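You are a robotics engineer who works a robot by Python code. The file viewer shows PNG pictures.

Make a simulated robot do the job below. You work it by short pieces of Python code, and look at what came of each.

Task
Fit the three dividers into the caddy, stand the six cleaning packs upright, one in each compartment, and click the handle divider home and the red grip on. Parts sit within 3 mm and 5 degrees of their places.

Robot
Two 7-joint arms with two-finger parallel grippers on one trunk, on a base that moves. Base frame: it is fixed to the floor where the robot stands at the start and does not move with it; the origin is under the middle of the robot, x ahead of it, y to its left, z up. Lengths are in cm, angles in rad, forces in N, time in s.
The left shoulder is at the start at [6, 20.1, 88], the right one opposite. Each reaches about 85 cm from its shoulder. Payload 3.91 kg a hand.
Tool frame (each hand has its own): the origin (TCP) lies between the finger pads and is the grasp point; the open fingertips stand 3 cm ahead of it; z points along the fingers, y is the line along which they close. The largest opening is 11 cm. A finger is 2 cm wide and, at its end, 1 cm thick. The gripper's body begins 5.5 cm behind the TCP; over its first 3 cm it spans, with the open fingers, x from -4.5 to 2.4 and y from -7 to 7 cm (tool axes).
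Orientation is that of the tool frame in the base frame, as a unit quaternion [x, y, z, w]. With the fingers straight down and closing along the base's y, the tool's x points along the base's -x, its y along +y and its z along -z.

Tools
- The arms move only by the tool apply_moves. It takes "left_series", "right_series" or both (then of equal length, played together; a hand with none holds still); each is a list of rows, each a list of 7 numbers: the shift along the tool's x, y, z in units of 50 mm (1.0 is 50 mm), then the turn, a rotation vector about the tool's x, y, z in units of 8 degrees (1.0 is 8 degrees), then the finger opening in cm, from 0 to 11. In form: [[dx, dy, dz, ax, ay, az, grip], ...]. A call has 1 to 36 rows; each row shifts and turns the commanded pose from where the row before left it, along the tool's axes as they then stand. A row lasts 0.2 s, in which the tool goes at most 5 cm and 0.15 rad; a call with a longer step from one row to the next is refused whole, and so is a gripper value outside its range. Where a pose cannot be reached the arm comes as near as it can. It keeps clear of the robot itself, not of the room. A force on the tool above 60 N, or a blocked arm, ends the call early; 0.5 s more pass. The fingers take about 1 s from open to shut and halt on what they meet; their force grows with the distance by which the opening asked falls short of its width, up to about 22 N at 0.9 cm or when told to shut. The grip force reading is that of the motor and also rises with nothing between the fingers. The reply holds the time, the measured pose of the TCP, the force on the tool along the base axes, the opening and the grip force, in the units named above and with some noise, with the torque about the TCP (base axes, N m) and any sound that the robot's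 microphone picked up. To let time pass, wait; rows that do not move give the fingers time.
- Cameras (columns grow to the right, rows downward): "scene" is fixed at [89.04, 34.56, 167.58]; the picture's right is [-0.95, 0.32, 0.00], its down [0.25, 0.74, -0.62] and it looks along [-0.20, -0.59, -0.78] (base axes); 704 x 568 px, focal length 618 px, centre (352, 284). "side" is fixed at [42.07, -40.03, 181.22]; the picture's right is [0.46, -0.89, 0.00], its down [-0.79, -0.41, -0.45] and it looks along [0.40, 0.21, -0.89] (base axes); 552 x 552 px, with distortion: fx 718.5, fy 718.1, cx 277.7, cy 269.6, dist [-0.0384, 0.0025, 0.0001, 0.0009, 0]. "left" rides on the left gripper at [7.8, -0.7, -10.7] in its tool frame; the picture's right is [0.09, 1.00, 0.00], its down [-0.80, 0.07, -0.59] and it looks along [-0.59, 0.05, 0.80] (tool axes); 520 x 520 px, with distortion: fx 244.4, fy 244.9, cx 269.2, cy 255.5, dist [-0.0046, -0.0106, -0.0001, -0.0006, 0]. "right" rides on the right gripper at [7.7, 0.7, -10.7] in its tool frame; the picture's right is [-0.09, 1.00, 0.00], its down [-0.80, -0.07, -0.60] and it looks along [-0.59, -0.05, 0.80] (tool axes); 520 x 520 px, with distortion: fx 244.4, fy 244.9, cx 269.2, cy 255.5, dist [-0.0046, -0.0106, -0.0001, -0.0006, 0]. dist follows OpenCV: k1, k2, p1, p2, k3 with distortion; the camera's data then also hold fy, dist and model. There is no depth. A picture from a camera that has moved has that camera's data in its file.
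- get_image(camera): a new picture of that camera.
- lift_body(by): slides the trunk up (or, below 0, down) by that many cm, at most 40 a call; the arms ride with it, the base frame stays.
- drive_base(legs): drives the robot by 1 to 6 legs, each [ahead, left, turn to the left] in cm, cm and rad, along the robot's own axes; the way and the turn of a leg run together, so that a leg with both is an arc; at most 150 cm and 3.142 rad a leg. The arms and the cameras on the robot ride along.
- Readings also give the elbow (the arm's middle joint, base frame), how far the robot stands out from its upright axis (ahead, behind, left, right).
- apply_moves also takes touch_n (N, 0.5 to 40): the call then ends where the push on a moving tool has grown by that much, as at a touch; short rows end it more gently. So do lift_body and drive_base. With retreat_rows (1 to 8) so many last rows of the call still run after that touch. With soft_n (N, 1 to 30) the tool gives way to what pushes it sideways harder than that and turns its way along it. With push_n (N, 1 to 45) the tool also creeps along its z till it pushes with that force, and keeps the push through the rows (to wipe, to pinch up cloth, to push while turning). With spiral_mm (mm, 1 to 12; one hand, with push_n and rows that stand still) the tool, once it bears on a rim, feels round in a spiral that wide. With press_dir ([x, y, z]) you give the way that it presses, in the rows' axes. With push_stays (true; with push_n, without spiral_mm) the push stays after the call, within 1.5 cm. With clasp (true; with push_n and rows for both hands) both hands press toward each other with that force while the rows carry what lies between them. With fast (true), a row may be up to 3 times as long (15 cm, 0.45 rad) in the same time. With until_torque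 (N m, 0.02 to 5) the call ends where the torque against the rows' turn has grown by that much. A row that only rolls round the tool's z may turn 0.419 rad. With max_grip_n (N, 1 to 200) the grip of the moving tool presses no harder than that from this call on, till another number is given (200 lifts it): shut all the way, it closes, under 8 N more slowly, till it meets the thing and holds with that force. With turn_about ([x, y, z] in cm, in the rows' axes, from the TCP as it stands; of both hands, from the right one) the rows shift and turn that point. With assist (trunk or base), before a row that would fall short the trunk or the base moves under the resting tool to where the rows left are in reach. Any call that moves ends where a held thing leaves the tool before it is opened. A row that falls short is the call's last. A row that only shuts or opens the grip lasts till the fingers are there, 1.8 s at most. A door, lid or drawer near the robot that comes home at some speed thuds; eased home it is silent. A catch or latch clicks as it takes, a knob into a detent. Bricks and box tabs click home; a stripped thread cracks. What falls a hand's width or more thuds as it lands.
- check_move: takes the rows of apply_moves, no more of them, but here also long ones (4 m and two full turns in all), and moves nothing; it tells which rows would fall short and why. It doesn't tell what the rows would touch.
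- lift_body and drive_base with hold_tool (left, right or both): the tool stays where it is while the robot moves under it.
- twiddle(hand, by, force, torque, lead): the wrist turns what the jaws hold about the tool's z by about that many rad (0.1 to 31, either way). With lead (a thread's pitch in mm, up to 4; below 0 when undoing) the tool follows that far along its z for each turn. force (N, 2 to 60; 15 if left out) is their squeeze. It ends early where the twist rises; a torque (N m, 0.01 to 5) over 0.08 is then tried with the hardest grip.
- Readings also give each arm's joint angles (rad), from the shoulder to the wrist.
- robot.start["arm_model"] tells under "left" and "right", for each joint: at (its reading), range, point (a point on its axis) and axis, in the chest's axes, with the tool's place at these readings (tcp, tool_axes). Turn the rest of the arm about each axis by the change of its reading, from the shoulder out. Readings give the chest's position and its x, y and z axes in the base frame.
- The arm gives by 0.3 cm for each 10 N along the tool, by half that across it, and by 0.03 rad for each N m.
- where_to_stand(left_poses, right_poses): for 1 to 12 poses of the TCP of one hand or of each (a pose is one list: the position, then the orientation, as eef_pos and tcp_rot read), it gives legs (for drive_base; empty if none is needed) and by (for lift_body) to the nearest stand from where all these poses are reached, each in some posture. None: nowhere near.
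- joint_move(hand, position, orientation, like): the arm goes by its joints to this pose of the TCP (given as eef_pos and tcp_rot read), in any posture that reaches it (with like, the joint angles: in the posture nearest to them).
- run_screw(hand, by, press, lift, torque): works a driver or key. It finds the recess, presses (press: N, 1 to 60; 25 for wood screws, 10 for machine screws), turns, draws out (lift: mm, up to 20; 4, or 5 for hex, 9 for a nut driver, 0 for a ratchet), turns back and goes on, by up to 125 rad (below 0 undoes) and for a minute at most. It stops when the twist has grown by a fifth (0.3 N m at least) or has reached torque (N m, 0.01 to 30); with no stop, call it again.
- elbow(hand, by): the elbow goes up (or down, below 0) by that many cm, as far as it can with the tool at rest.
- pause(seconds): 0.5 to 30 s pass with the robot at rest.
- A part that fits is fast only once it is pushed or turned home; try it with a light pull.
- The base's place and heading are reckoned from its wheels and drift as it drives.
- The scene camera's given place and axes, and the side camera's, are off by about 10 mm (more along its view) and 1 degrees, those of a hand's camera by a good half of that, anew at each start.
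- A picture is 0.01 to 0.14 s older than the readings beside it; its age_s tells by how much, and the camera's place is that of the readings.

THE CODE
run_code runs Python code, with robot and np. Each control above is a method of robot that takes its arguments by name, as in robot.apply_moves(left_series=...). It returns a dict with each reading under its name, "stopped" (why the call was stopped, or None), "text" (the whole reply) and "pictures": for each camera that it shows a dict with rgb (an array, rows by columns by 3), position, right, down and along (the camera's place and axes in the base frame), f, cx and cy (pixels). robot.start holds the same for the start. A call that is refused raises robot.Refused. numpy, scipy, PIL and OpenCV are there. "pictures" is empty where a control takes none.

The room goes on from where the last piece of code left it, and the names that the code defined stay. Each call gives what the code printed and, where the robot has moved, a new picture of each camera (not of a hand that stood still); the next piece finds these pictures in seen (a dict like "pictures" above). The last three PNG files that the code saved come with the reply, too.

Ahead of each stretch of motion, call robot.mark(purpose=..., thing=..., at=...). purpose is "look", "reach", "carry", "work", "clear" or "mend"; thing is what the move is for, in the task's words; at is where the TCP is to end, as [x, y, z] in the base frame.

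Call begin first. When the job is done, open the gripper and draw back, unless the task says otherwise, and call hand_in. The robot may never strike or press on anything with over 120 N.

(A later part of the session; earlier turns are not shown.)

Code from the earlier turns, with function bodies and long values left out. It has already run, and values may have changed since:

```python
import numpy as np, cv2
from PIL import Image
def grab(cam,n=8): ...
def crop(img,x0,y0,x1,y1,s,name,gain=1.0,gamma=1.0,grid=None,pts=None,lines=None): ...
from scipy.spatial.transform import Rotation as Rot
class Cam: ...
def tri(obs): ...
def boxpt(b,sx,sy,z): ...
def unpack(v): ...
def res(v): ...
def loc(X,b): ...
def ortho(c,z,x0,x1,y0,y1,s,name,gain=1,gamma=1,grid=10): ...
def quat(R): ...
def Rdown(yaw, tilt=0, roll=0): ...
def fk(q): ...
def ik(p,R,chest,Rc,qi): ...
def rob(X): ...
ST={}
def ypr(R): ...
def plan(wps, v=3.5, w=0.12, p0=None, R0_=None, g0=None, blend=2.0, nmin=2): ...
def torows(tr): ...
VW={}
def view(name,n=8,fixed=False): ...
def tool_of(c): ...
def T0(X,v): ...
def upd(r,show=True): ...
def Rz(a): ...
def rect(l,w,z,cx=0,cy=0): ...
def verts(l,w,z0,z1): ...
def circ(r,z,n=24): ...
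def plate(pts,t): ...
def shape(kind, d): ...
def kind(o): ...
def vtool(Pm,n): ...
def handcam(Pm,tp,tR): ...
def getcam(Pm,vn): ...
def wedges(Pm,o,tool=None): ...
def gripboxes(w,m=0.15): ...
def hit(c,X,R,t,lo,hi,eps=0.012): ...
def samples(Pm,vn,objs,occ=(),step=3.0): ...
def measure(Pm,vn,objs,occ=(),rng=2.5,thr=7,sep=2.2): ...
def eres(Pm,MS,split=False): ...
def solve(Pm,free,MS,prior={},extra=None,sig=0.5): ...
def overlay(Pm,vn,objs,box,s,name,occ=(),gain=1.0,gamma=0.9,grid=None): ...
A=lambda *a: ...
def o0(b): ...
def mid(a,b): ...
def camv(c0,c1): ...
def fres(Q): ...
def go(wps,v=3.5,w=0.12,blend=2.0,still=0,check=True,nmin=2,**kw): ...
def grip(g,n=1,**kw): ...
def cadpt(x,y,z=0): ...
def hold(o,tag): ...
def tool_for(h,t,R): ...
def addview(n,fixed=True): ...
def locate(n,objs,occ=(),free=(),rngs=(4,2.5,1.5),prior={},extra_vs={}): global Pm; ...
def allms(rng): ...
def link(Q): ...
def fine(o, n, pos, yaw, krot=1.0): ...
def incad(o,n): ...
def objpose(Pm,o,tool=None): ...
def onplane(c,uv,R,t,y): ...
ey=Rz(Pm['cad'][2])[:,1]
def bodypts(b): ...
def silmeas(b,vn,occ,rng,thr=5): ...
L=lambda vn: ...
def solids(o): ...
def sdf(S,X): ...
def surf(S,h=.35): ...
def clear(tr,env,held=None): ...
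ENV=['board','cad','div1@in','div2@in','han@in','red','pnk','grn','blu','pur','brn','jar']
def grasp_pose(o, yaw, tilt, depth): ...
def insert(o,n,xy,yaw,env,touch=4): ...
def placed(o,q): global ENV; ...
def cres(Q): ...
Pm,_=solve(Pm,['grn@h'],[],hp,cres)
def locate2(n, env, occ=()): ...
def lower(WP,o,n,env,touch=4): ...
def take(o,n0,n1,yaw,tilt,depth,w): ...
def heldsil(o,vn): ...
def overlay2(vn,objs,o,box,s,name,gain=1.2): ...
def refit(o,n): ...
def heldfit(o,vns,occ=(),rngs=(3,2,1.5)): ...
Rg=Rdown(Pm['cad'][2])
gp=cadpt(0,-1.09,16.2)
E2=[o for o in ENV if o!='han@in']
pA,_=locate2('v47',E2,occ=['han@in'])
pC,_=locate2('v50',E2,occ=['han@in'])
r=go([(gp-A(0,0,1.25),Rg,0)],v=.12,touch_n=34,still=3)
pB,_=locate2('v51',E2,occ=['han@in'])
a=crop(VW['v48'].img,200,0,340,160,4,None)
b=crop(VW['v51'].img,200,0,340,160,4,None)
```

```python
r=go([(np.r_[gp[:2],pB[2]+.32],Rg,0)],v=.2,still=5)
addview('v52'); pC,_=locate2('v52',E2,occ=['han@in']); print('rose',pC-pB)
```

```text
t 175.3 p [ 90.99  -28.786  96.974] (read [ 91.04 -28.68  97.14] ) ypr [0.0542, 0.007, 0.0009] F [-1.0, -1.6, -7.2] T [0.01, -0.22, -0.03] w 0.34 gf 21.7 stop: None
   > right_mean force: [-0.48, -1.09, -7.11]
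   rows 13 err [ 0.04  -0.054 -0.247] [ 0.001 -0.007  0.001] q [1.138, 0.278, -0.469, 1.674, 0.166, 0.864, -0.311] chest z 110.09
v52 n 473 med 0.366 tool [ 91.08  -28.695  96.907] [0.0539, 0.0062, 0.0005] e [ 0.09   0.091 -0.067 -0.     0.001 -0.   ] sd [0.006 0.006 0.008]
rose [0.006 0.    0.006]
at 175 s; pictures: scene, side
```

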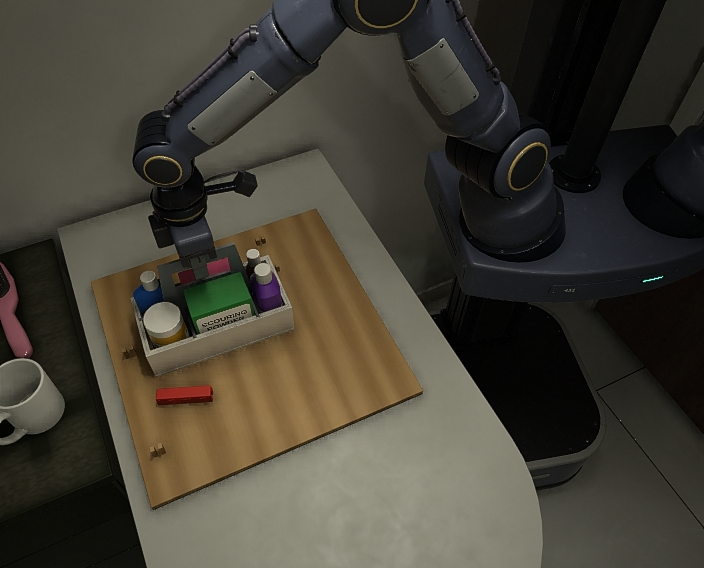

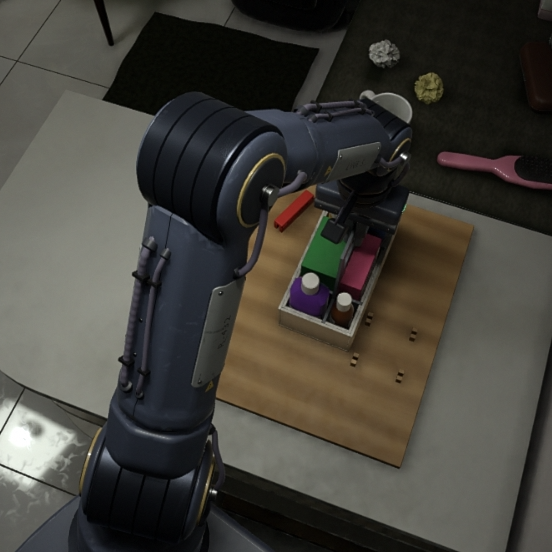

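```python
Pm['han@in']=np.r_[cadpt(0,-1.08)[:2],Pm['cad'][2],.6,0]
def redpose(tilt,roll,low=.3):
    R=Rdown(Pm['red'][2],tilt,roll); zc=low+abs(np.sin(tilt))*.94+abs(np.sin(roll))*2.0   # fingertip centre height
    mid_=(2.1+zc)/2; c=objpose(Pm,'red')[1]+A(0,0,mid_)
    return c+R[:,2]*((mid_-zc)/np.cos(tilt)-2.92),R,zc
for tilt in (0,-.15,-.3,-.45):
    for roll in (0,-.05,-.1):
        p,R,zc=redpose(tilt,roll); print(tilt,roll,round(zc,2),end=' '); clear([(p,R,3.2)]*2,[o for o in ENV if o!='red'])
```

```text
0 0 0.3 clear 1 {('fing', 'cad'): (1.96, 1), ('body', 'grn@in'): (0.47, 1), ('body', 'jar@in'): (-0.86, 1)}
0 -0.05 0.4 clear 1 {('body', 'grn@in'): (0.85, 1), ('body', 'jar@in'): (-0.42, 1)}
0 -0.1 0.5 clear 1 {('body', 'grn@in'): (1.26, 1), ('body', 'jar@in'): (0.0, 1)}
-0.15 0 0.44 clear 1 {('fing', 'cad'): (1.7, 1), ('body', 'grn@in'): (1.15, 1), ('body', 'jar@in'): (-1.02, 1)}
-0.15 -0.05 0.54 clear 1 {('fing', 'cad'): (1.95, 1), ('body', 'grn@in'): (1.4, 1), ('body', 'jar@in'): (-0.62, 1)}
-0.15 -0.1 0.64 clear 1 {('body', 'grn@in'): (1.72, 1), ('body', 'jar@in'): (-0.21, 1)}
-0.3 0 0.58 clear 1 {('body', 'cad'): (1.53, 1), ('fing', 'cad'): (1.43, 1), ('body', 'jar@in'): (-1.02, 1)}
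-0.3 -0.05 0.68 clear 1 {('body', 'cad'): (1.83, 1), ('fing', 'cad'): (1.7, 1), ('body', 'jar@in'): (-0.61, 1)}
-0.3 -0.1 0.78 clear 1 {('fing', 'cad'): (1.96, 1), ('body', 'jar@in'): (-0.18, 1)}
-0.45 0 0.71 clear 1 {('body', 'cad'): (0.86, 1), ('fing', 'cad'): (1.13, 1), ('body', 'jar@in'): (-1.01, 1)}
-0.45 -0.05 0.81 clear 1 {('body', 'cad'): (1.23, 1), ('fing', 'cad'): (1.43, 1), ('body', 'jar@in'): (-0.58, 1)}
-0.45 -0.1 0.91 clear 1 {('body', 'cad'): (1.63, 1), ('fing', 'cad'): (1.71, 1), ('body', 'jar@in'): (-0.13, 1)}
at 175 s; pictures: none, as the robot has not moved
```

```python
c=handcam(Pm,np.zeros(3),np.eye(3))
for uv in [(77,319),(481,294),(27,386),(35,394)]:
    d=c.ray(uv); print(uv,[np.round(c.pos+d*(x-c.pos[0])/d[0],2) for x in (2.2,2.4)])
def gover(vn,box,s,name,hw):
    c=getcam(Pm,vn); p,R=vtool(Pm,vn[0]); E=rect(4.8,2*hw,-5.5)+rect(4.8,2*hw,-10)+verts(4.8,2*hw,-10,-5.5)+rect(4.5,3.4,-5.5,-2.25)
    return crop(c.img,*box,s,name,2.0,.7,lines=[c.proj(np.array(e)@R.T+p) for e in E])
a=gover(('v5','S'),(180,185,290,295),7,None,6.1); b=gover(('v28','S'),(150,190,260,300),7,None,6.1)
Image.fromarray(np.hstack([a,b])).save('a.png')
a=gover(('v4','D'),(225,195,335,305),7,None,6.1); b=gover(('v18','D'),(305,145,415,255),7,None,6.1)
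Image.fromarray(np.hstack([a,b])).save('b.png')
```

```text
(77, 319) [array([ 2.2 , -5.59, -5.67]), array([ 2.4 , -5.35, -5.85])]
(481, 294) [array([ 2.2 ,  5.67, -5.66]), array([ 2.4 ,  5.47, -5.84])]
(27, 386) [array([ 2.2 , -5.56, -7.61]), array([ 2.4 , -5.33, -7.71])]
(35, 394) [array([ 2.2 , -5.21, -7.79]), array([ 2.4 , -4.99, -7.89])]
at 175 s; pictures: a.png, b.png
```

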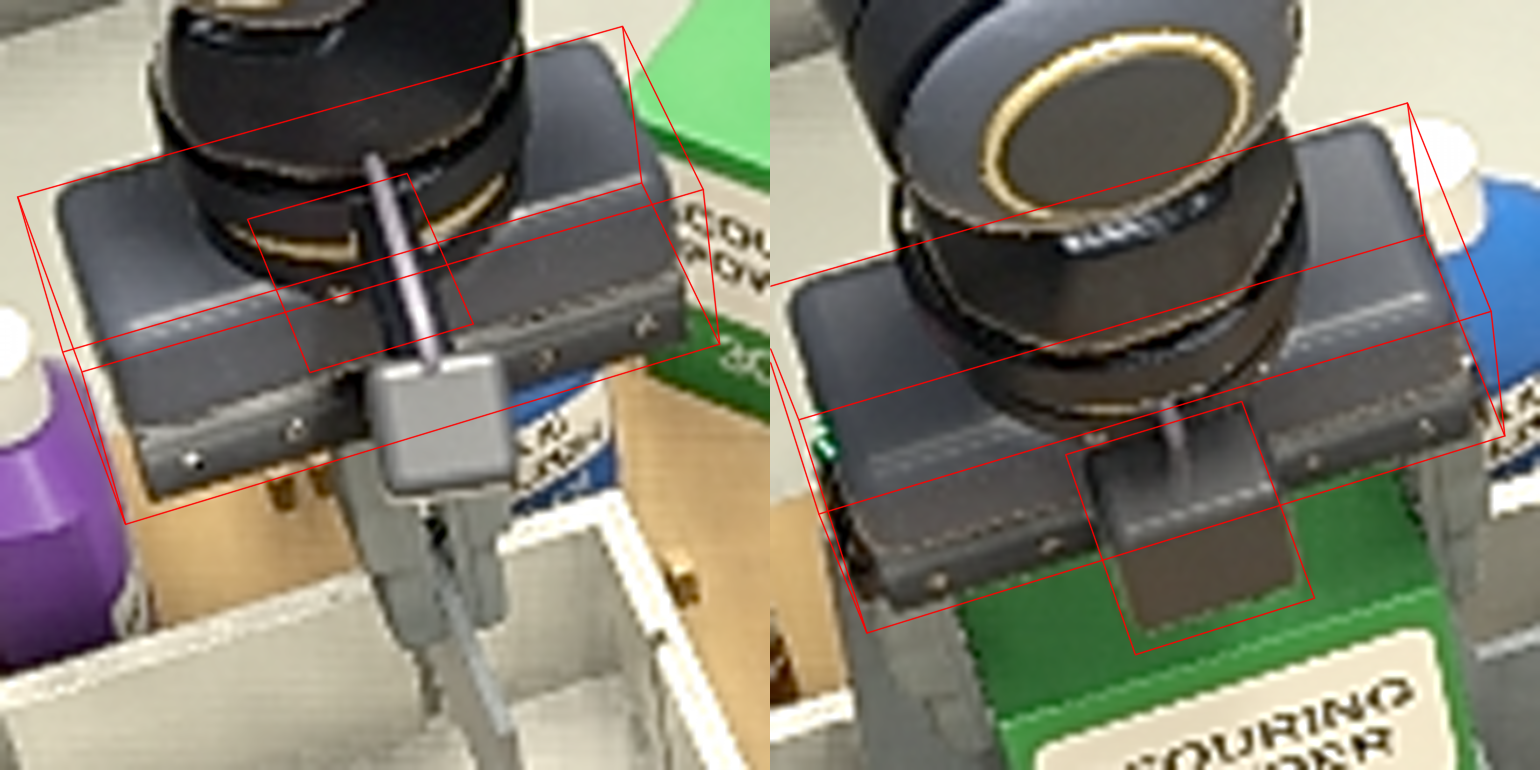

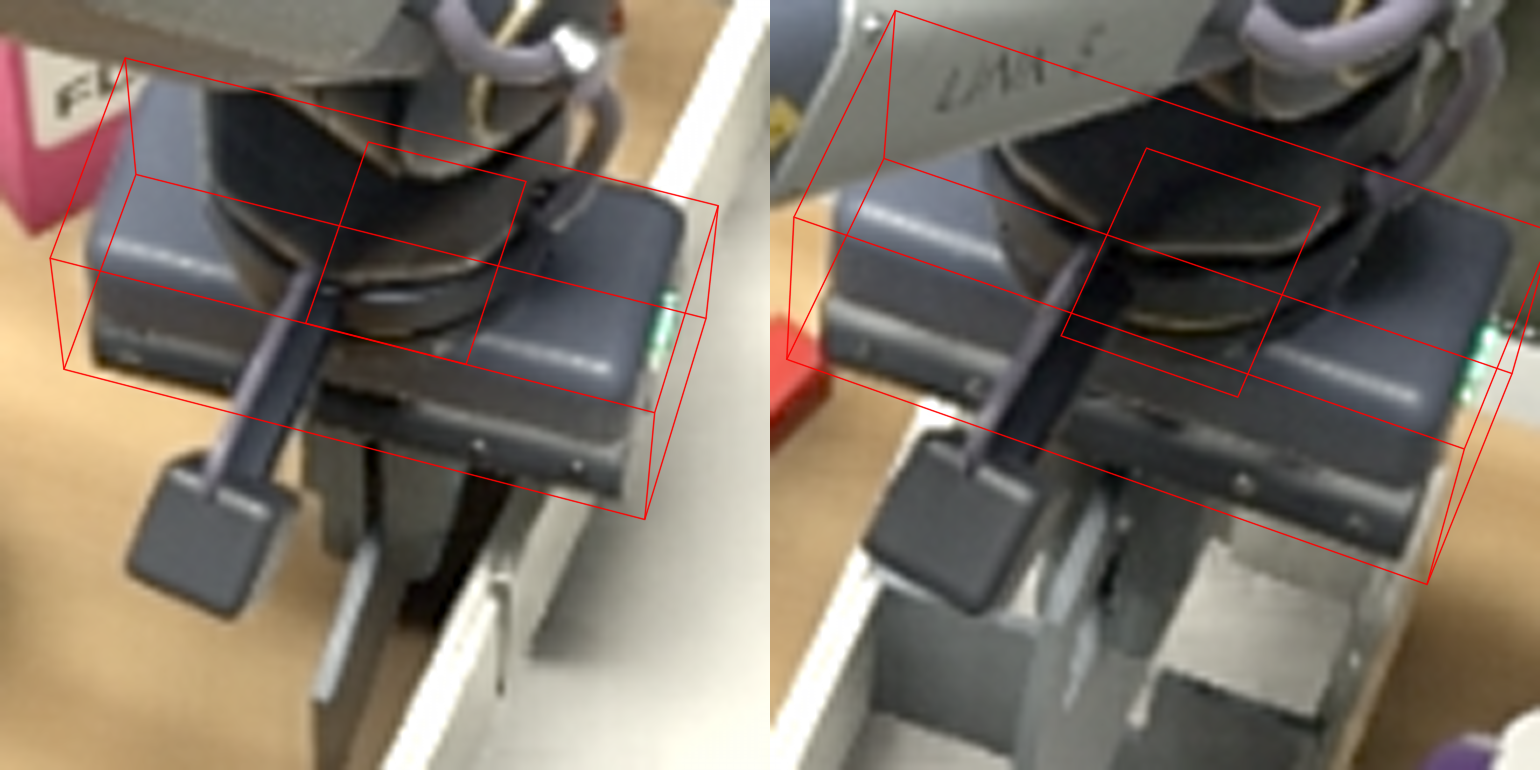

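```python
BODY=surf([('b',(-2.4,-5.7,-10),(2.4,5.7,-5.5)),('b',(-4.5,-1.8,-10),(0,1.8,-5.5)),('b',(6.8,-.8,-13.6),(10.4,2.2,-9.6)),('c',4.2,-25,-9)])
gp,Rg,_=redpose(0,-.04); print(gp); clear([(gp,Rg,3.2)]*2,ENV)
WP=[(ST['cp']+A(0,0,6.2),ST['cR'],2.4),(A(95.5,-19.5,101.5),Rg,3.4),(gp+A(0,1.0,9),Rg,3.4),(gp+A(0,.15,3.2),Rg,3.4)]
ST['g']=1.8; tr=go(WP,v=2.8,blend=1.0,check='only'); m=clear(tr,ENV)
assert m>.3
robot.mark(purpose='clear',thing='handle divider',at=list(WP[0][0]))
ST['g']=0; go([(ST['cp']-A(0,0,.3),ST['cR'],0)],v=.3,nmin=2); grip(1.8)
robot.mark(purpose='reach',thing='red grip',at=list(gp))
go(WP,v=2.8,blend=1.0)
addview('v53'); locate2('v53',ENV)
locate('v53',ENV,free=['red'],rngs=(2,1.5))
overlay(Pm,('v53','H'),ENV,(20,0,420,320),3,'a.png');
```

```text
[ 98.338 -16.137  84.422]
clear 1 {('fing', 'red'): (0.7, 1), ('body', 'jar@in'): (0.53, 1)}
14 every row is in reach
clear 14 {('fing', 'han@in'): (0.73, 1), ('fing', 'red'): (1.63, 14)}
t 176.2 p [ 90.989 -28.786  96.974] (read [ 91.04 -28.68  97.14] ) ypr [0.0542, 0.007, 0.0009] F [0.1, -0.3, 1.9] T [-0.02, -0.2, 0.01] w 0.34 gf 21.3 stop: None
   rows 3 err [ 0.039 -0.054  0.053] [ 0.001 -0.007  0.001] q [1.138, 0.279, -0.469, 1.672, 0.168, 0.864, -0.312] chest z 109.99
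t 177.1 p [ 90.954 -28.806  96.796] (read [ 91.02 -28.66  96.91] ) ypr [0.0536, 0.0045, -0.0004] F [0.1, -0.6, 0.5] T [0.02, 0.0, 0.01] w 1.75 gf 0.1 stop: None
   > right_mean force: [0.0, -0.35, 1.02]
t 180.4 p [ 98.317 -15.968  87.623] (read [ 98.48 -16.05  87.51] ) ypr [-0.2815, 0.0048, -0.04] F [1.4, 0.2, 0.2] T [0.04, -0.01, -0.03] w 3.35 gf 0.0 stop: None
   rows 14 err [-0.021  0.019  0.001] [-0.001 -0.005 -0.005] q [0.965, 0.668, -0.422, 1.342, 0.155, 0.852, 0.34] chest z 109.97
v53 n 189 med 0.25 tool [ 98.484 -15.871  87.568] [-0.2808, 0.0057, -0.0396] e [ 0.168  0.098 -0.055  0.    -0.001  0.001] sd [0.007 0.011 0.009]
v53 n 186 med 0.214 tool [ 98.487 -15.89   87.558] [-0.2804, 0.0055, -0.0382] e [ 0.171  0.078 -0.065  0.002 -0.001  0.001] sd [0.007 0.015 0.01 ]
   red [ 98.327 -16.239  -0.274] [0.015 0.01  0.003]
at 180 s; pictures: scene, right, side, a.png
```

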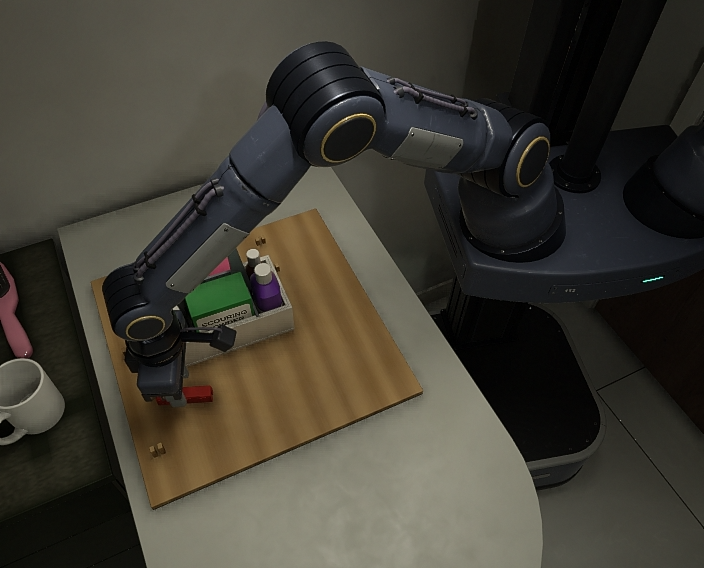

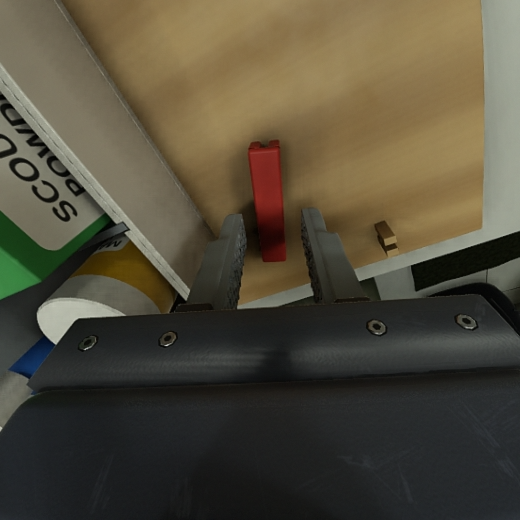

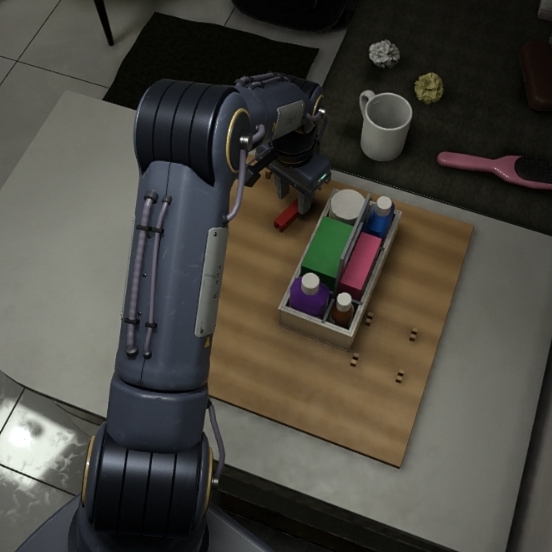

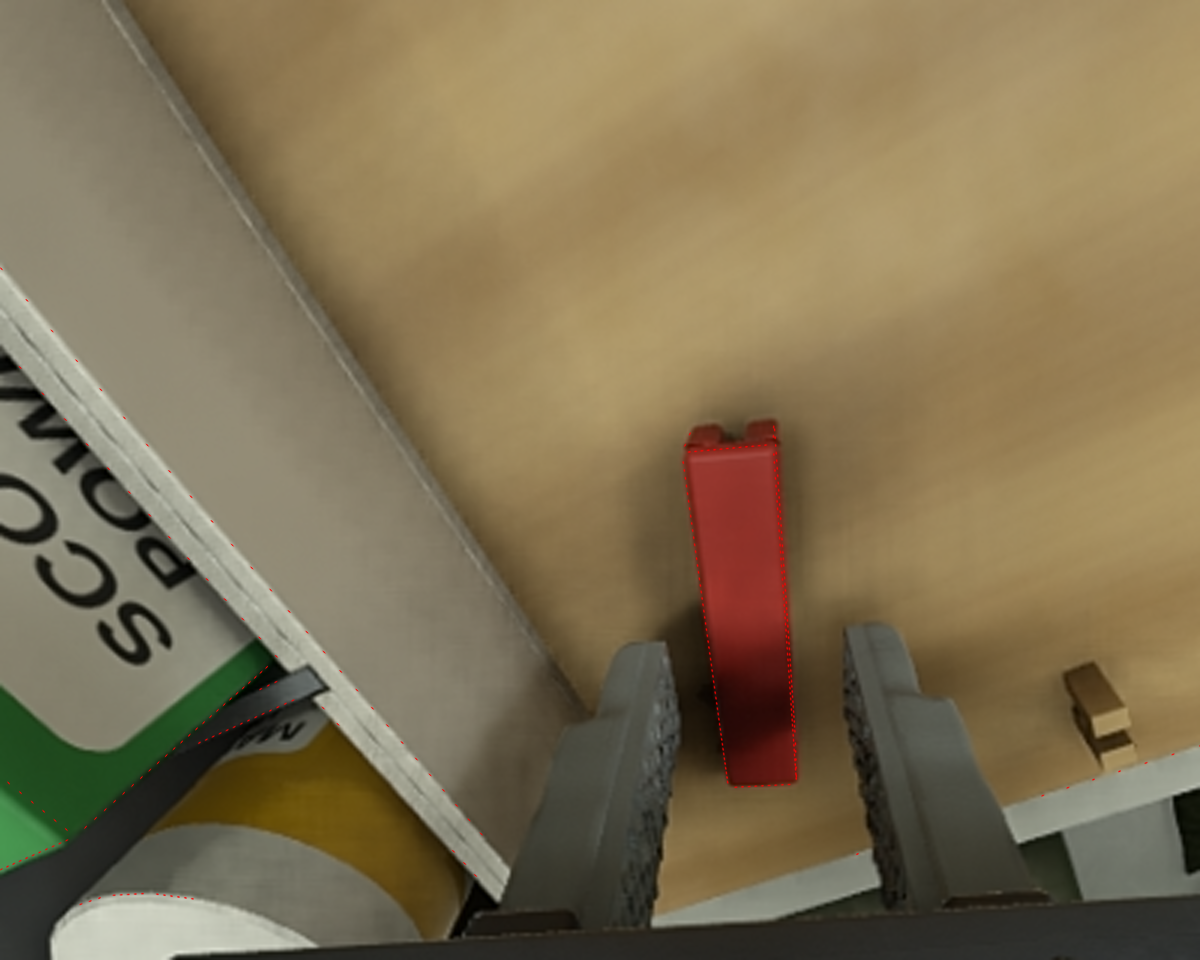

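```python
gp,Rg,_=redpose(0,-.04)
p,R=vtool(Pm,'v53'); tgt=ST['cp']+(gp-p)+A(0,.03,0)
r=go([(tgt,Rg,3.0)],v=.6,touch_n=3); assert not r['stopped']
grip(0)
addview('v54')
E2=[x for x in ENV if x!='red']
ST['p'],ST['R']=locate2('v54',E2,occ=['red'])
h=hold('red','h'); print(h); h[1]=0; h[3]=0; h[5]=0
hp={'red@h':(h.copy(),[.15,.03,.1,.003,.01,.003])}
locate('v54',E2+['red@h'],free=['red@h'],prior=hp,rngs=(3,1.5))
overlay(Pm,('v54','H'),E2+['red@h'],(150,100,400,320),5,'a.png');
HT=.6+Pm['d_han'][5]; print('handle top',HT)
tp,tR=tool_for('red@h',cadpt(0,-1.06,HT+.6),Rz(Pm['cad'][2])); print(tp,ypr(tR))
WP=[(ST['cp']+A(0,.6,9),ST['cR'],0),(tp+A(4,7,2.6),Rdown(-.1),0),(tp+A(0,0,2.4),tR,0),(tp,tR,0)]
tr=go(WP,v=2.6,blend=1.0,check='only'); clear(tr,E2,'red@h')
```

```text
t 182.3 p [ 98.209 -16.268  84.657] (read [ 98.29 -16.27  84.54] ) ypr [-0.2734, 0.0015, -0.0398] F [0.8, 0.0, 0.5] T [-0.03, -0.04, 0.01] w 3.07 gf 0.0 stop: None
   rows 8 err [ 0.01  -0.042  0.171] [-0.    -0.001  0.   ] q [0.991, 0.728, -0.405, 1.34, 0.171, 0.794, 0.318] chest z 109.97
t 182.8 p [ 98.347 -16.234  84.557] (read [ 98.42 -16.41  84.62] ) ypr [-0.2718, 0.0013, -0.0415] F [-0.2, 0.2, 0.3] T [0.02, 0.01, 0.02] w 1.74 gf 22.4 stop: None
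   > right_mean force: [-0.15, -0.12, 0.1]
v54 n 32 med 0.152 tool [ 98.298 -16.312  84.599] [-0.2708, -0.0002, -0.0424] e [-0.049 -0.078  0.042 -0.     0.002  0.001] sd [0.023 0.05  0.034]
[-0.009  0.225  3.469 -0.042 -0.     0.003]
v54 n 86 med 0.173 tool [ 98.295 -16.311  84.601] [-0.2708, -0.0002, -0.0424] e [-0.052 -0.077  0.044 -0.001  0.002  0.001] sd [0.023 0.05  0.034]
   red@h [ 0.006  0.014  3.341  0.001 -0.004  0.003] [0.031 0.009 0.059 0.003 0.009 0.002]
handle top 16.893001913994603
[ 90.969 -28.717 101.958] [ 0.057 -0.004  0.001]
15 every row is in reach
clear 15 {('body', 'grn@in'): (1.97, 1), ('body', 'jar@in'): (0.43, 1), ('fing', 'han@in'): (1.14, 15), ('held', 'han@in'): (0.6, 15)}
at 183 s; pictures: scene, right, side, a.png
```

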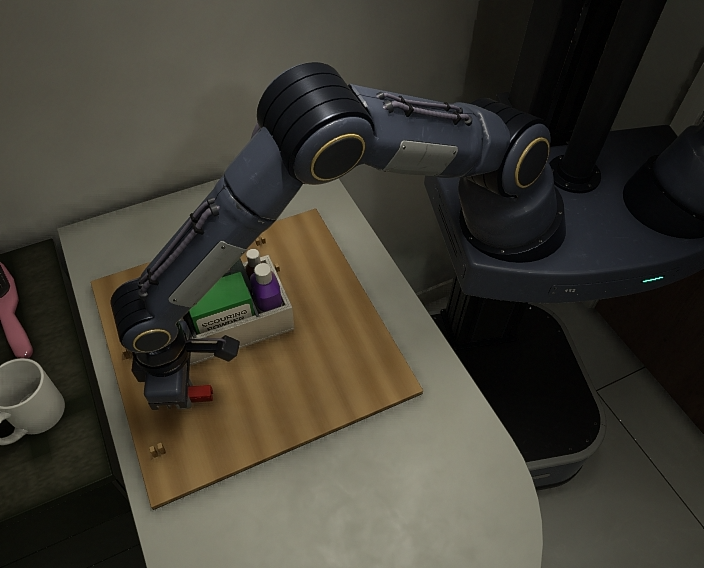

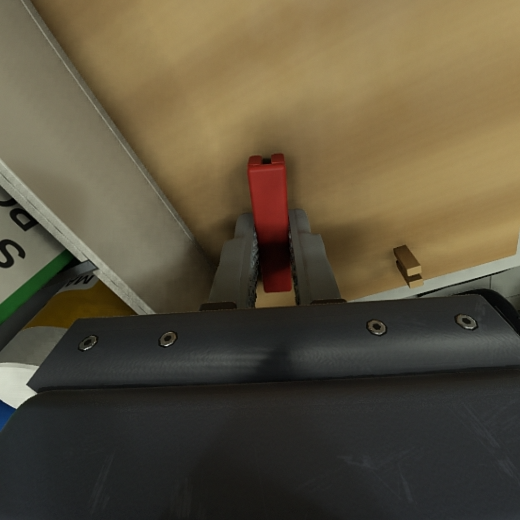

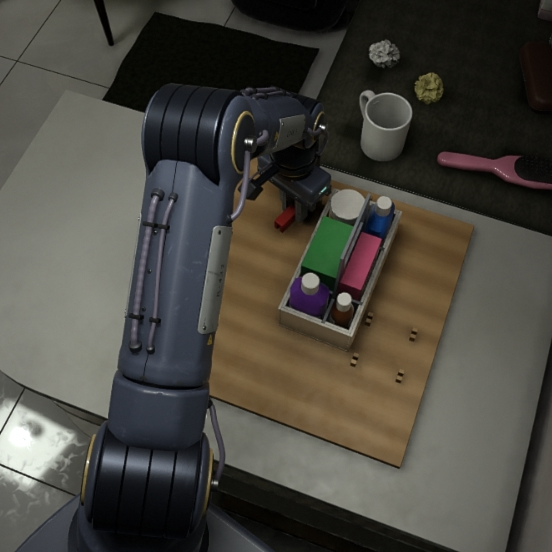

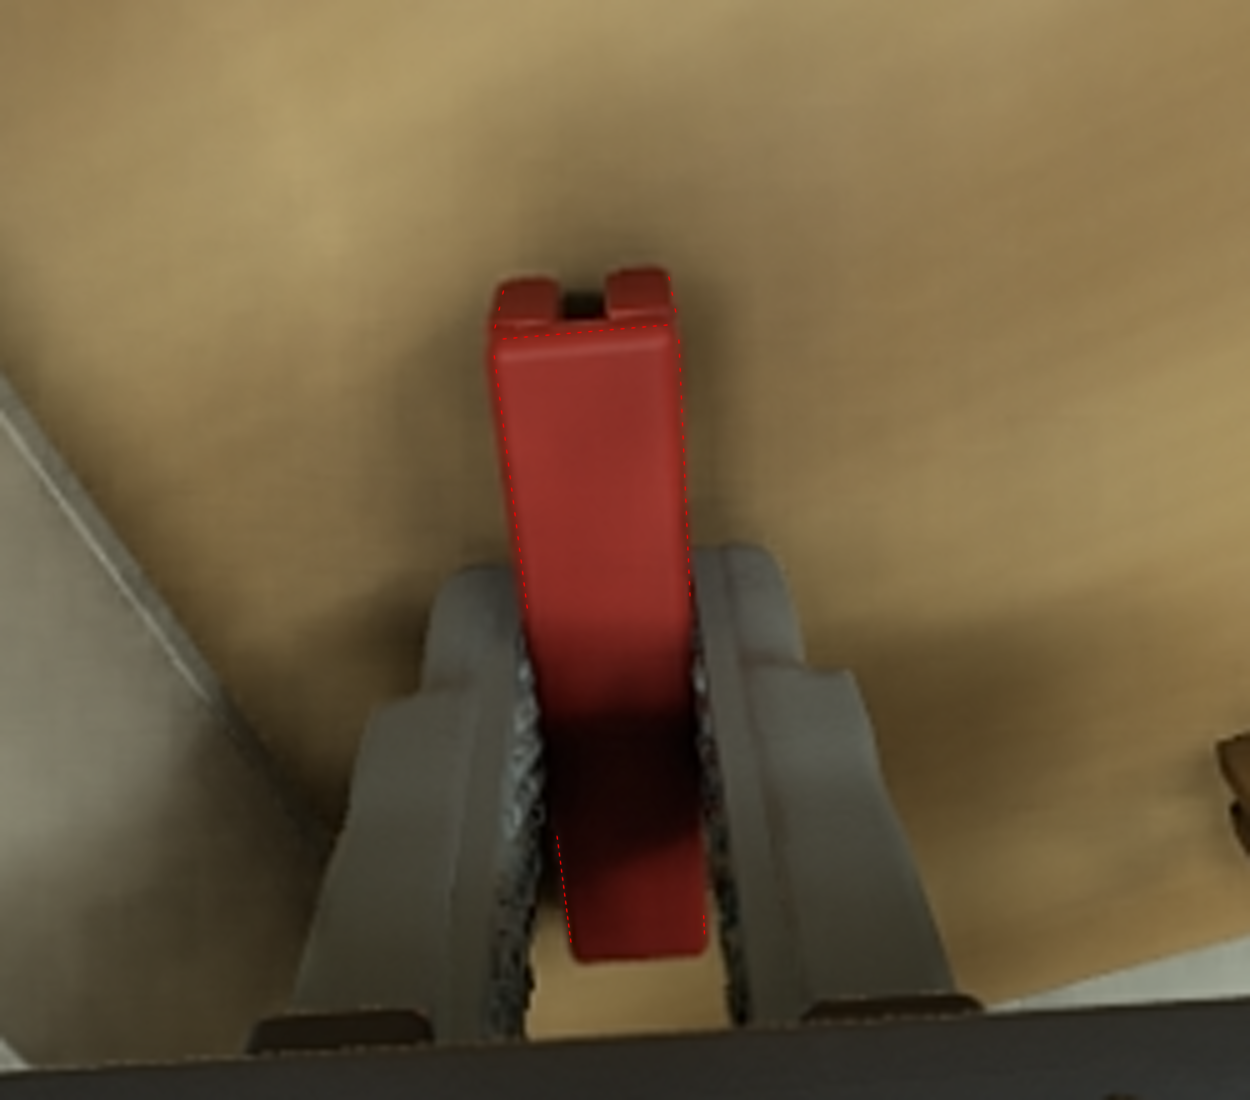

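```python
robot.mark(purpose='carry',thing='red grip',at=list(tp-A(0,0,2.1)))
go(WP,v=2.4,blend=1.0)
addview('v55')
E3=[o for o in E2 if o!='han@in']
locate2('v55',E3,occ=['red@h','han@in'])
hp={'red@h':(Pm['red@h'].copy(),[.1,.03,.1,.003,.01,.003]),'han@in':(Pm['han@in'].copy(),[.05,.05,.005,.1,.01])}
locate('v55',E2+['red@h'],free=['red@h','han@in'],prior=hp,rngs=(3,1.5),extra_vs={('v55','S'):(['red@h','han@in'],E3[1:]),('v55','D'):(['red@h','han@in'],E3[1:])})
def onhandle(n):
    Rr,tr_=objpose(Pm,'red@h',vtool(Pm,n)); Rh,th_=objpose(Pm,'han@in'); return Rh.T@(tr_-th_)-A(0,0,Pm['d_han'][5]),Rot.from_matrix(Rh.T@Rr).as_euler('ZYX')
print(incad('han@in','v55'),onhandle('v55'))
overlay(Pm,('v55','H'),E2+['red@h'],(220,100,320,200),10,'a.png');
overlay(Pm,('v55','S'),E2+['red@h'],(140,200,270,320),8,'b.png',gain=1.4);
```

```text
t 186.4 p [ 90.865 -28.715 101.9  ] (read [ 90.96 -28.77 101.89] ) ypr [0.0575, -0.0039, 0.0001] F [-0.2, -0.1, -0.1] T [0.0, 0.02, 0.02] w 1.73 gf 22.3 stop: None
   rows 16 err [-0.104  0.001 -0.057] [-0.    -0.     0.001] q [1.119, 0.187, -0.464, 1.621, 0.094, 1.007, -0.258] chest z 109.95
v55 n 408 med 0.302 tool [ 90.902 -28.737 101.885] [0.0571, -0.0022, 0.0022] e [ 0.037 -0.021 -0.015  0.002 -0.002 -0.   ] sd [0.011 0.009 0.011]
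v55 n 597 med 0.266 tool [ 90.92  -28.733 101.9  ] [0.0572, -0.0033, 0.002] e [ 0.056 -0.018  0.     0.002 -0.    -0.   ] sd [0.011 0.009 0.012]
   red@h [ 0.115  0.01   3.241  0.001 -0.007  0.006] [0.023 0.008 0.028 0.003 0.007 0.002]
   han@in [ 90.952 -28.733   0.054   0.6     0.003] [0.017 0.028 0.003 0.034 0.001]
(array([ 0.002, -1.09 ,  0.6  ]), array([ 0.001, -0.   ,  0.003])) (array([-0.157,  0.06 ,  0.642]), array([-0.002, -0.004, -0.002]))
at 186 s; pictures: scene, right, side, a.png, b.png
```

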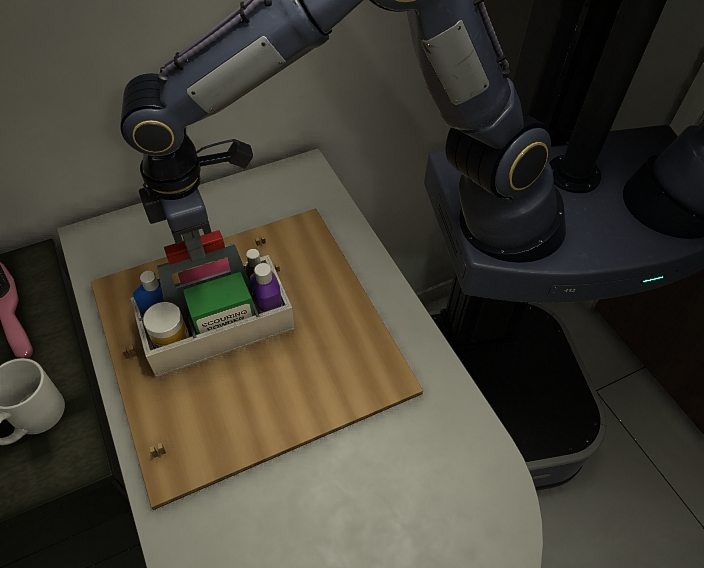

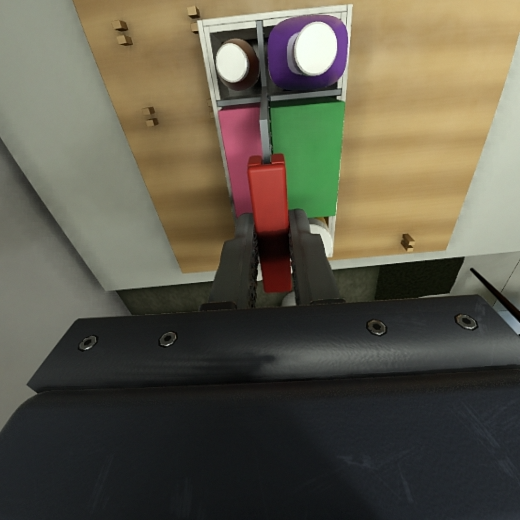

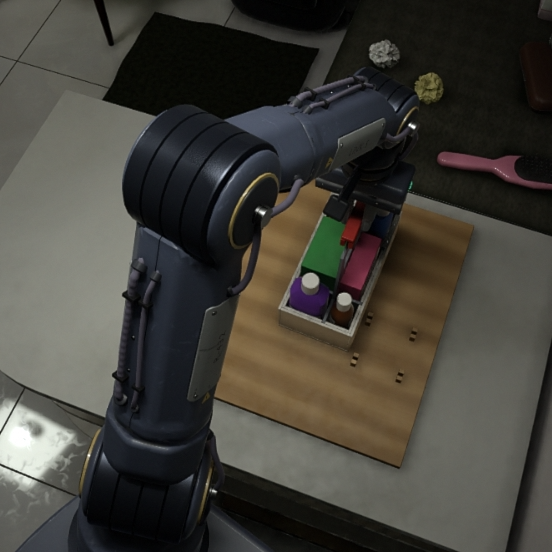

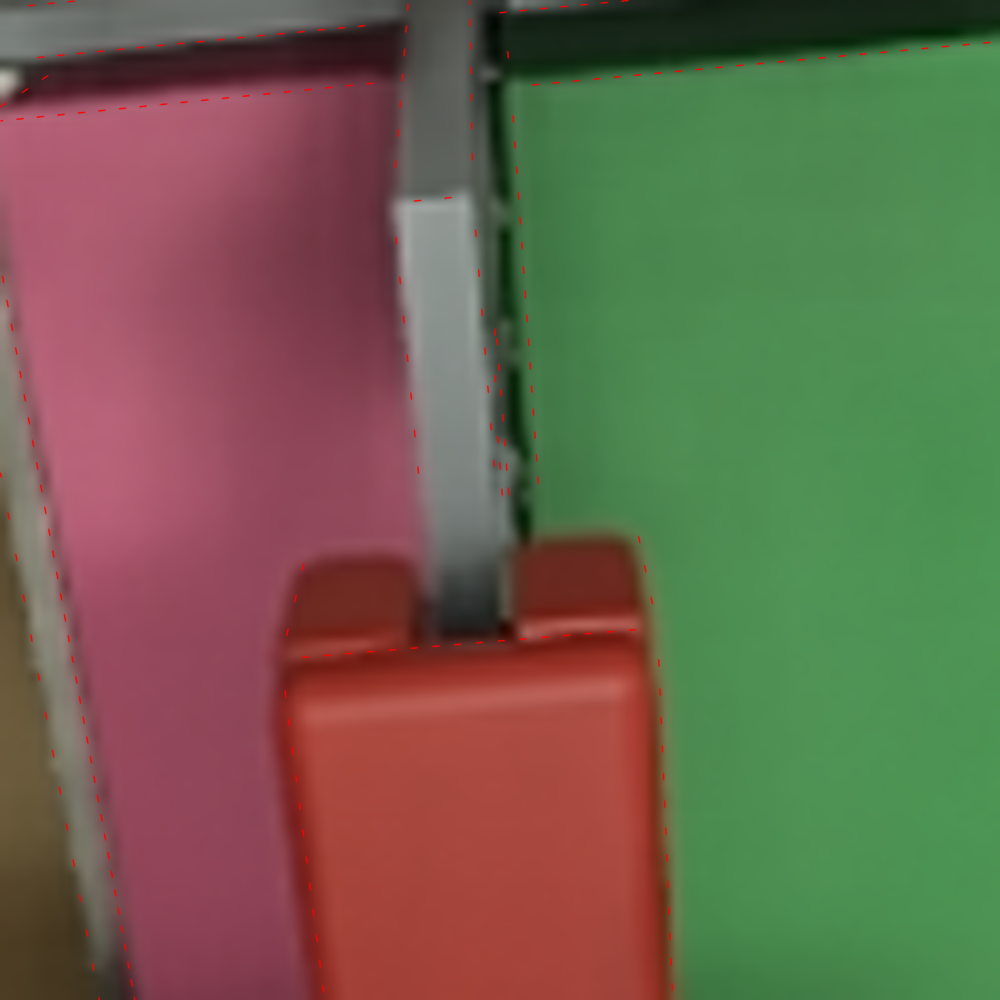

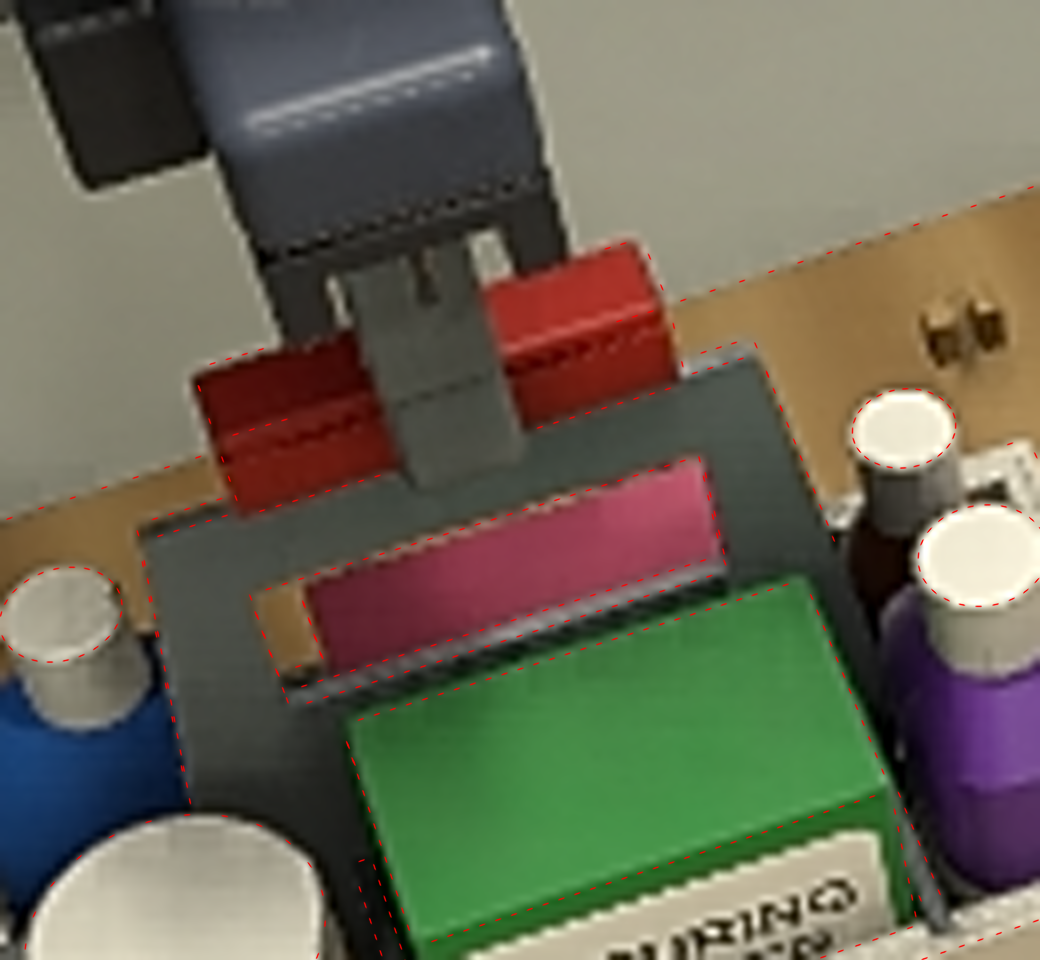

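```python
c=handcam(Pm,np.zeros(3),np.eye(3))
for uv,z in (((266,154.3),3.25),((266,154.3),3.1),((277.5,291.6),1.25),((277.5,291.6),1.35)):
    d=c.ray(uv); print(uv,c.pos+d*(z-c.pos[2])/d[2])
Pm['red@h']=A(.04,.01,3.3,.001,-.004,.003)
ex=Rz(Pm['cad'][2])[:,0]
tp=ST['cp']+ex*.08-ey*.035-A(0,0,.45); tR=ST['cR']
r=go([(tp,tR,0),(tp-A(0,0,1.7),tR,0)],v=.2,blend=0,touch_n=3.5)
addview('v56'); p,R=locate2('v56',E2,occ=['red@h']); print(onhandle('v56'))
if r['stopped']: ST['cp']=np.r_[tp[:2],p[2]]; ST['cR']=tR
overlay(Pm,('v56','H'),E2+['red@h'],(220,100,320,200),10,'a.png');
overlay(Pm,('v56','S'),E2+['red@h'],(140,200,270,320),8,'b.png',gain=1.4);
```

```text
(266, 154.3) [ 4.046 -0.007  3.25 ]
(266, 154.3) [ 4.083 -0.002  3.1  ]
(277.5, 291.6) [-4.026  0.007  1.25 ]
(277.5, 291.6) [-4.125  0.003  1.35 ]
t 189.3 p [ 91.009 -28.799  99.869] (read [ 91.19 -28.79  99.82] ) ypr [0.058, -0.0053, -0.0006] F [-2.0, 0.7, 0.9] T [0.06, 0.05, -0.04] w 1.73 gf 21.9 stop: None
   rows 13 err [-0.042 -0.052  0.062] [-0.001  0.001  0.001] q [1.134, 0.229, -0.461, 1.635, 0.122, 0.956, -0.281] chest z 109.95
v56 n 458 med 0.324 tool [ 91.097 -28.785  99.858] [0.0574, -0.0055, 0.0032] e [ 0.087  0.014 -0.012  0.004  0.    -0.001] sd [0.009 0.006 0.011]
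(array([ 0.084, -0.002, -1.459]), array([ 0.   ,  0.002, -0.   ]))
at 189 s; pictures: scene, right, side, a.png, b.png
```

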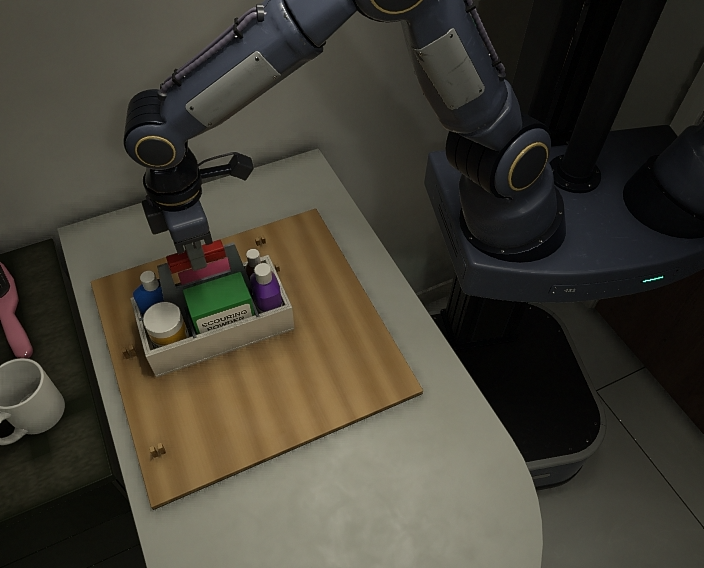

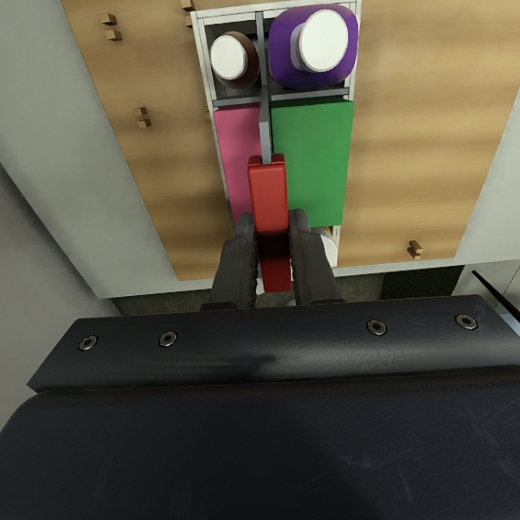

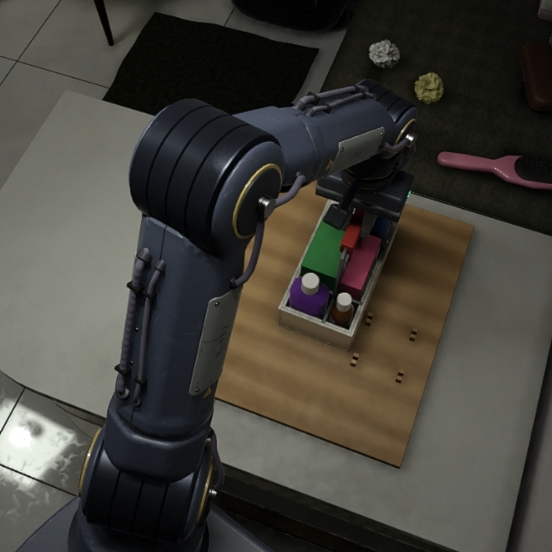

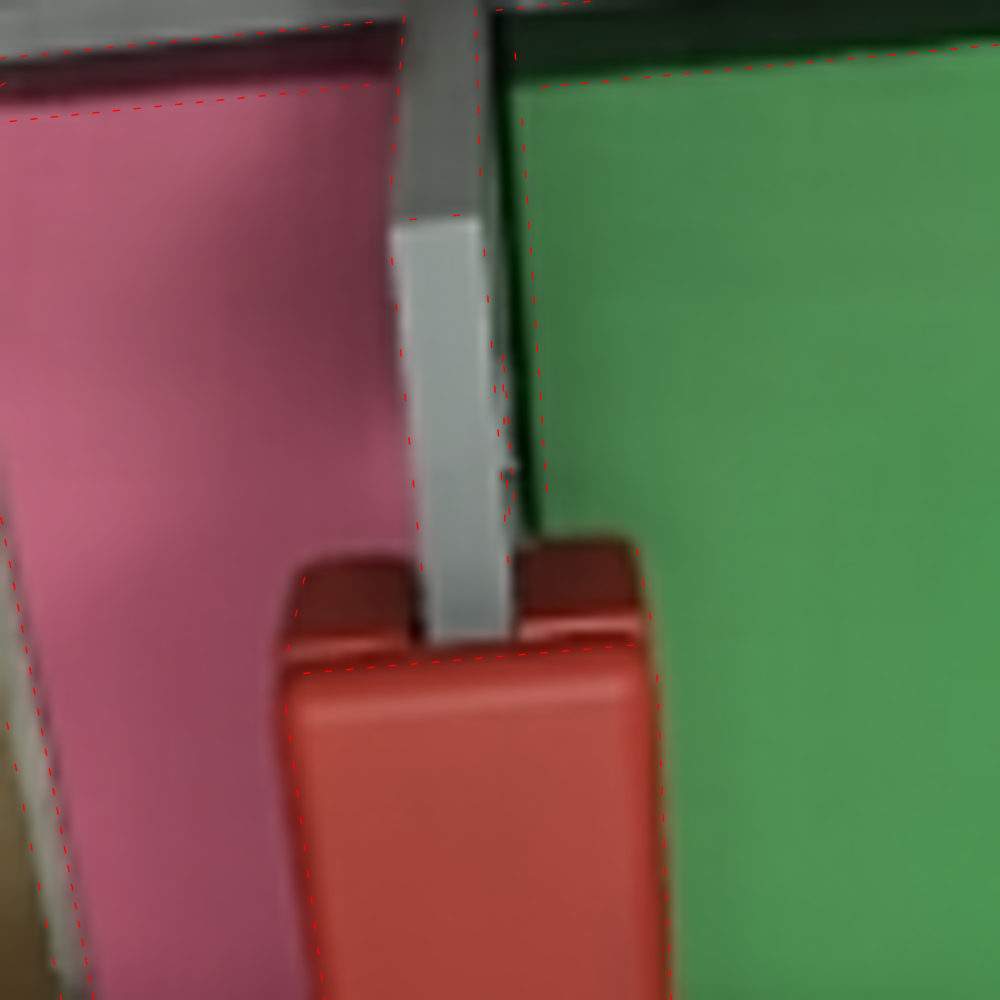

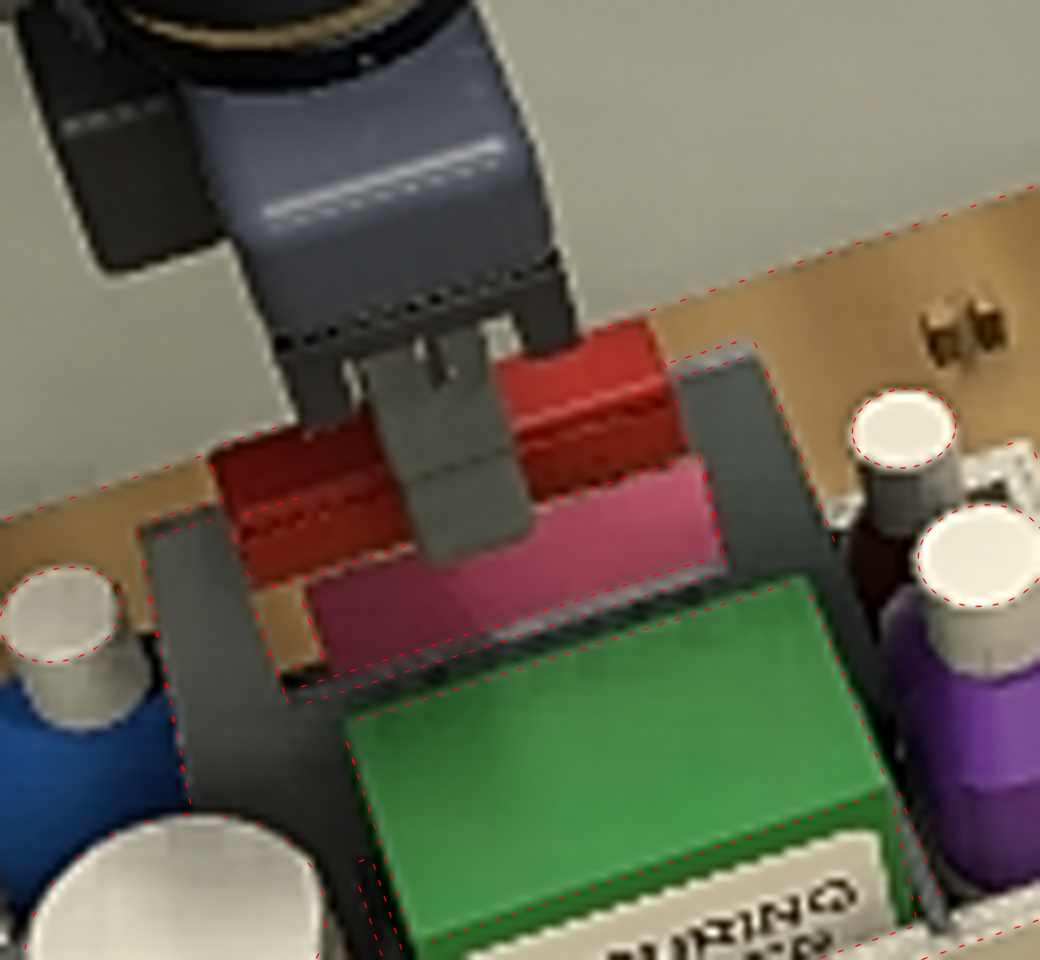

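```python
pA=p.copy()
robot.mark(purpose='work',thing='red grip',at=list(ST['cp']-A(0,0,.15)))
t1=ST['cp']-ex*.08
r=go([(t1,tR,0),(t1-A(0,0,.8),tR,0)],v=.1,blend=0,touch_n=28,still=3)
addview('v57'); pB,R=locate2('v57',E2,occ=['red@h']); print(onhandle('v57'),'sank',pA-pB)
overlay(Pm,('v57','H'),E2+['red@h'],(220,100,320,200),10,'a.png');
```

```text
t 192.2 p [ 90.88  -28.765  99.739] (read [ 90.95 -28.72  99.78] ) ypr [0.0595, 0.0013, 0.0012] F [-1.2, -0.3, 18.0] T [-0.03, 0.09, -0.02] w 1.73 gf 21.8 stop: None
   > right_mean force: [-1.12, 0.51, 18.0]
   > heard: snap
   rows 14 err [-0.091 -0.014  0.732] [ 0.001 -0.006  0.003] q [1.134, 0.23, -0.461, 1.639, 0.126, 0.946, -0.283] chest z 109.9
v57 n 448 med 0.334 tool [ 90.99  -28.772  99.725] [0.0577, 0.0006, 0.003] e [ 0.11  -0.007 -0.015  0.002  0.001 -0.002] sd [0.009 0.006 0.011]
(array([-0.002,  0.015, -1.592]), array([ 0.001, -0.005, -0.001])) sank [ 0.106 -0.013  0.133]
at 192 s; pictures: scene, side, a.png
```

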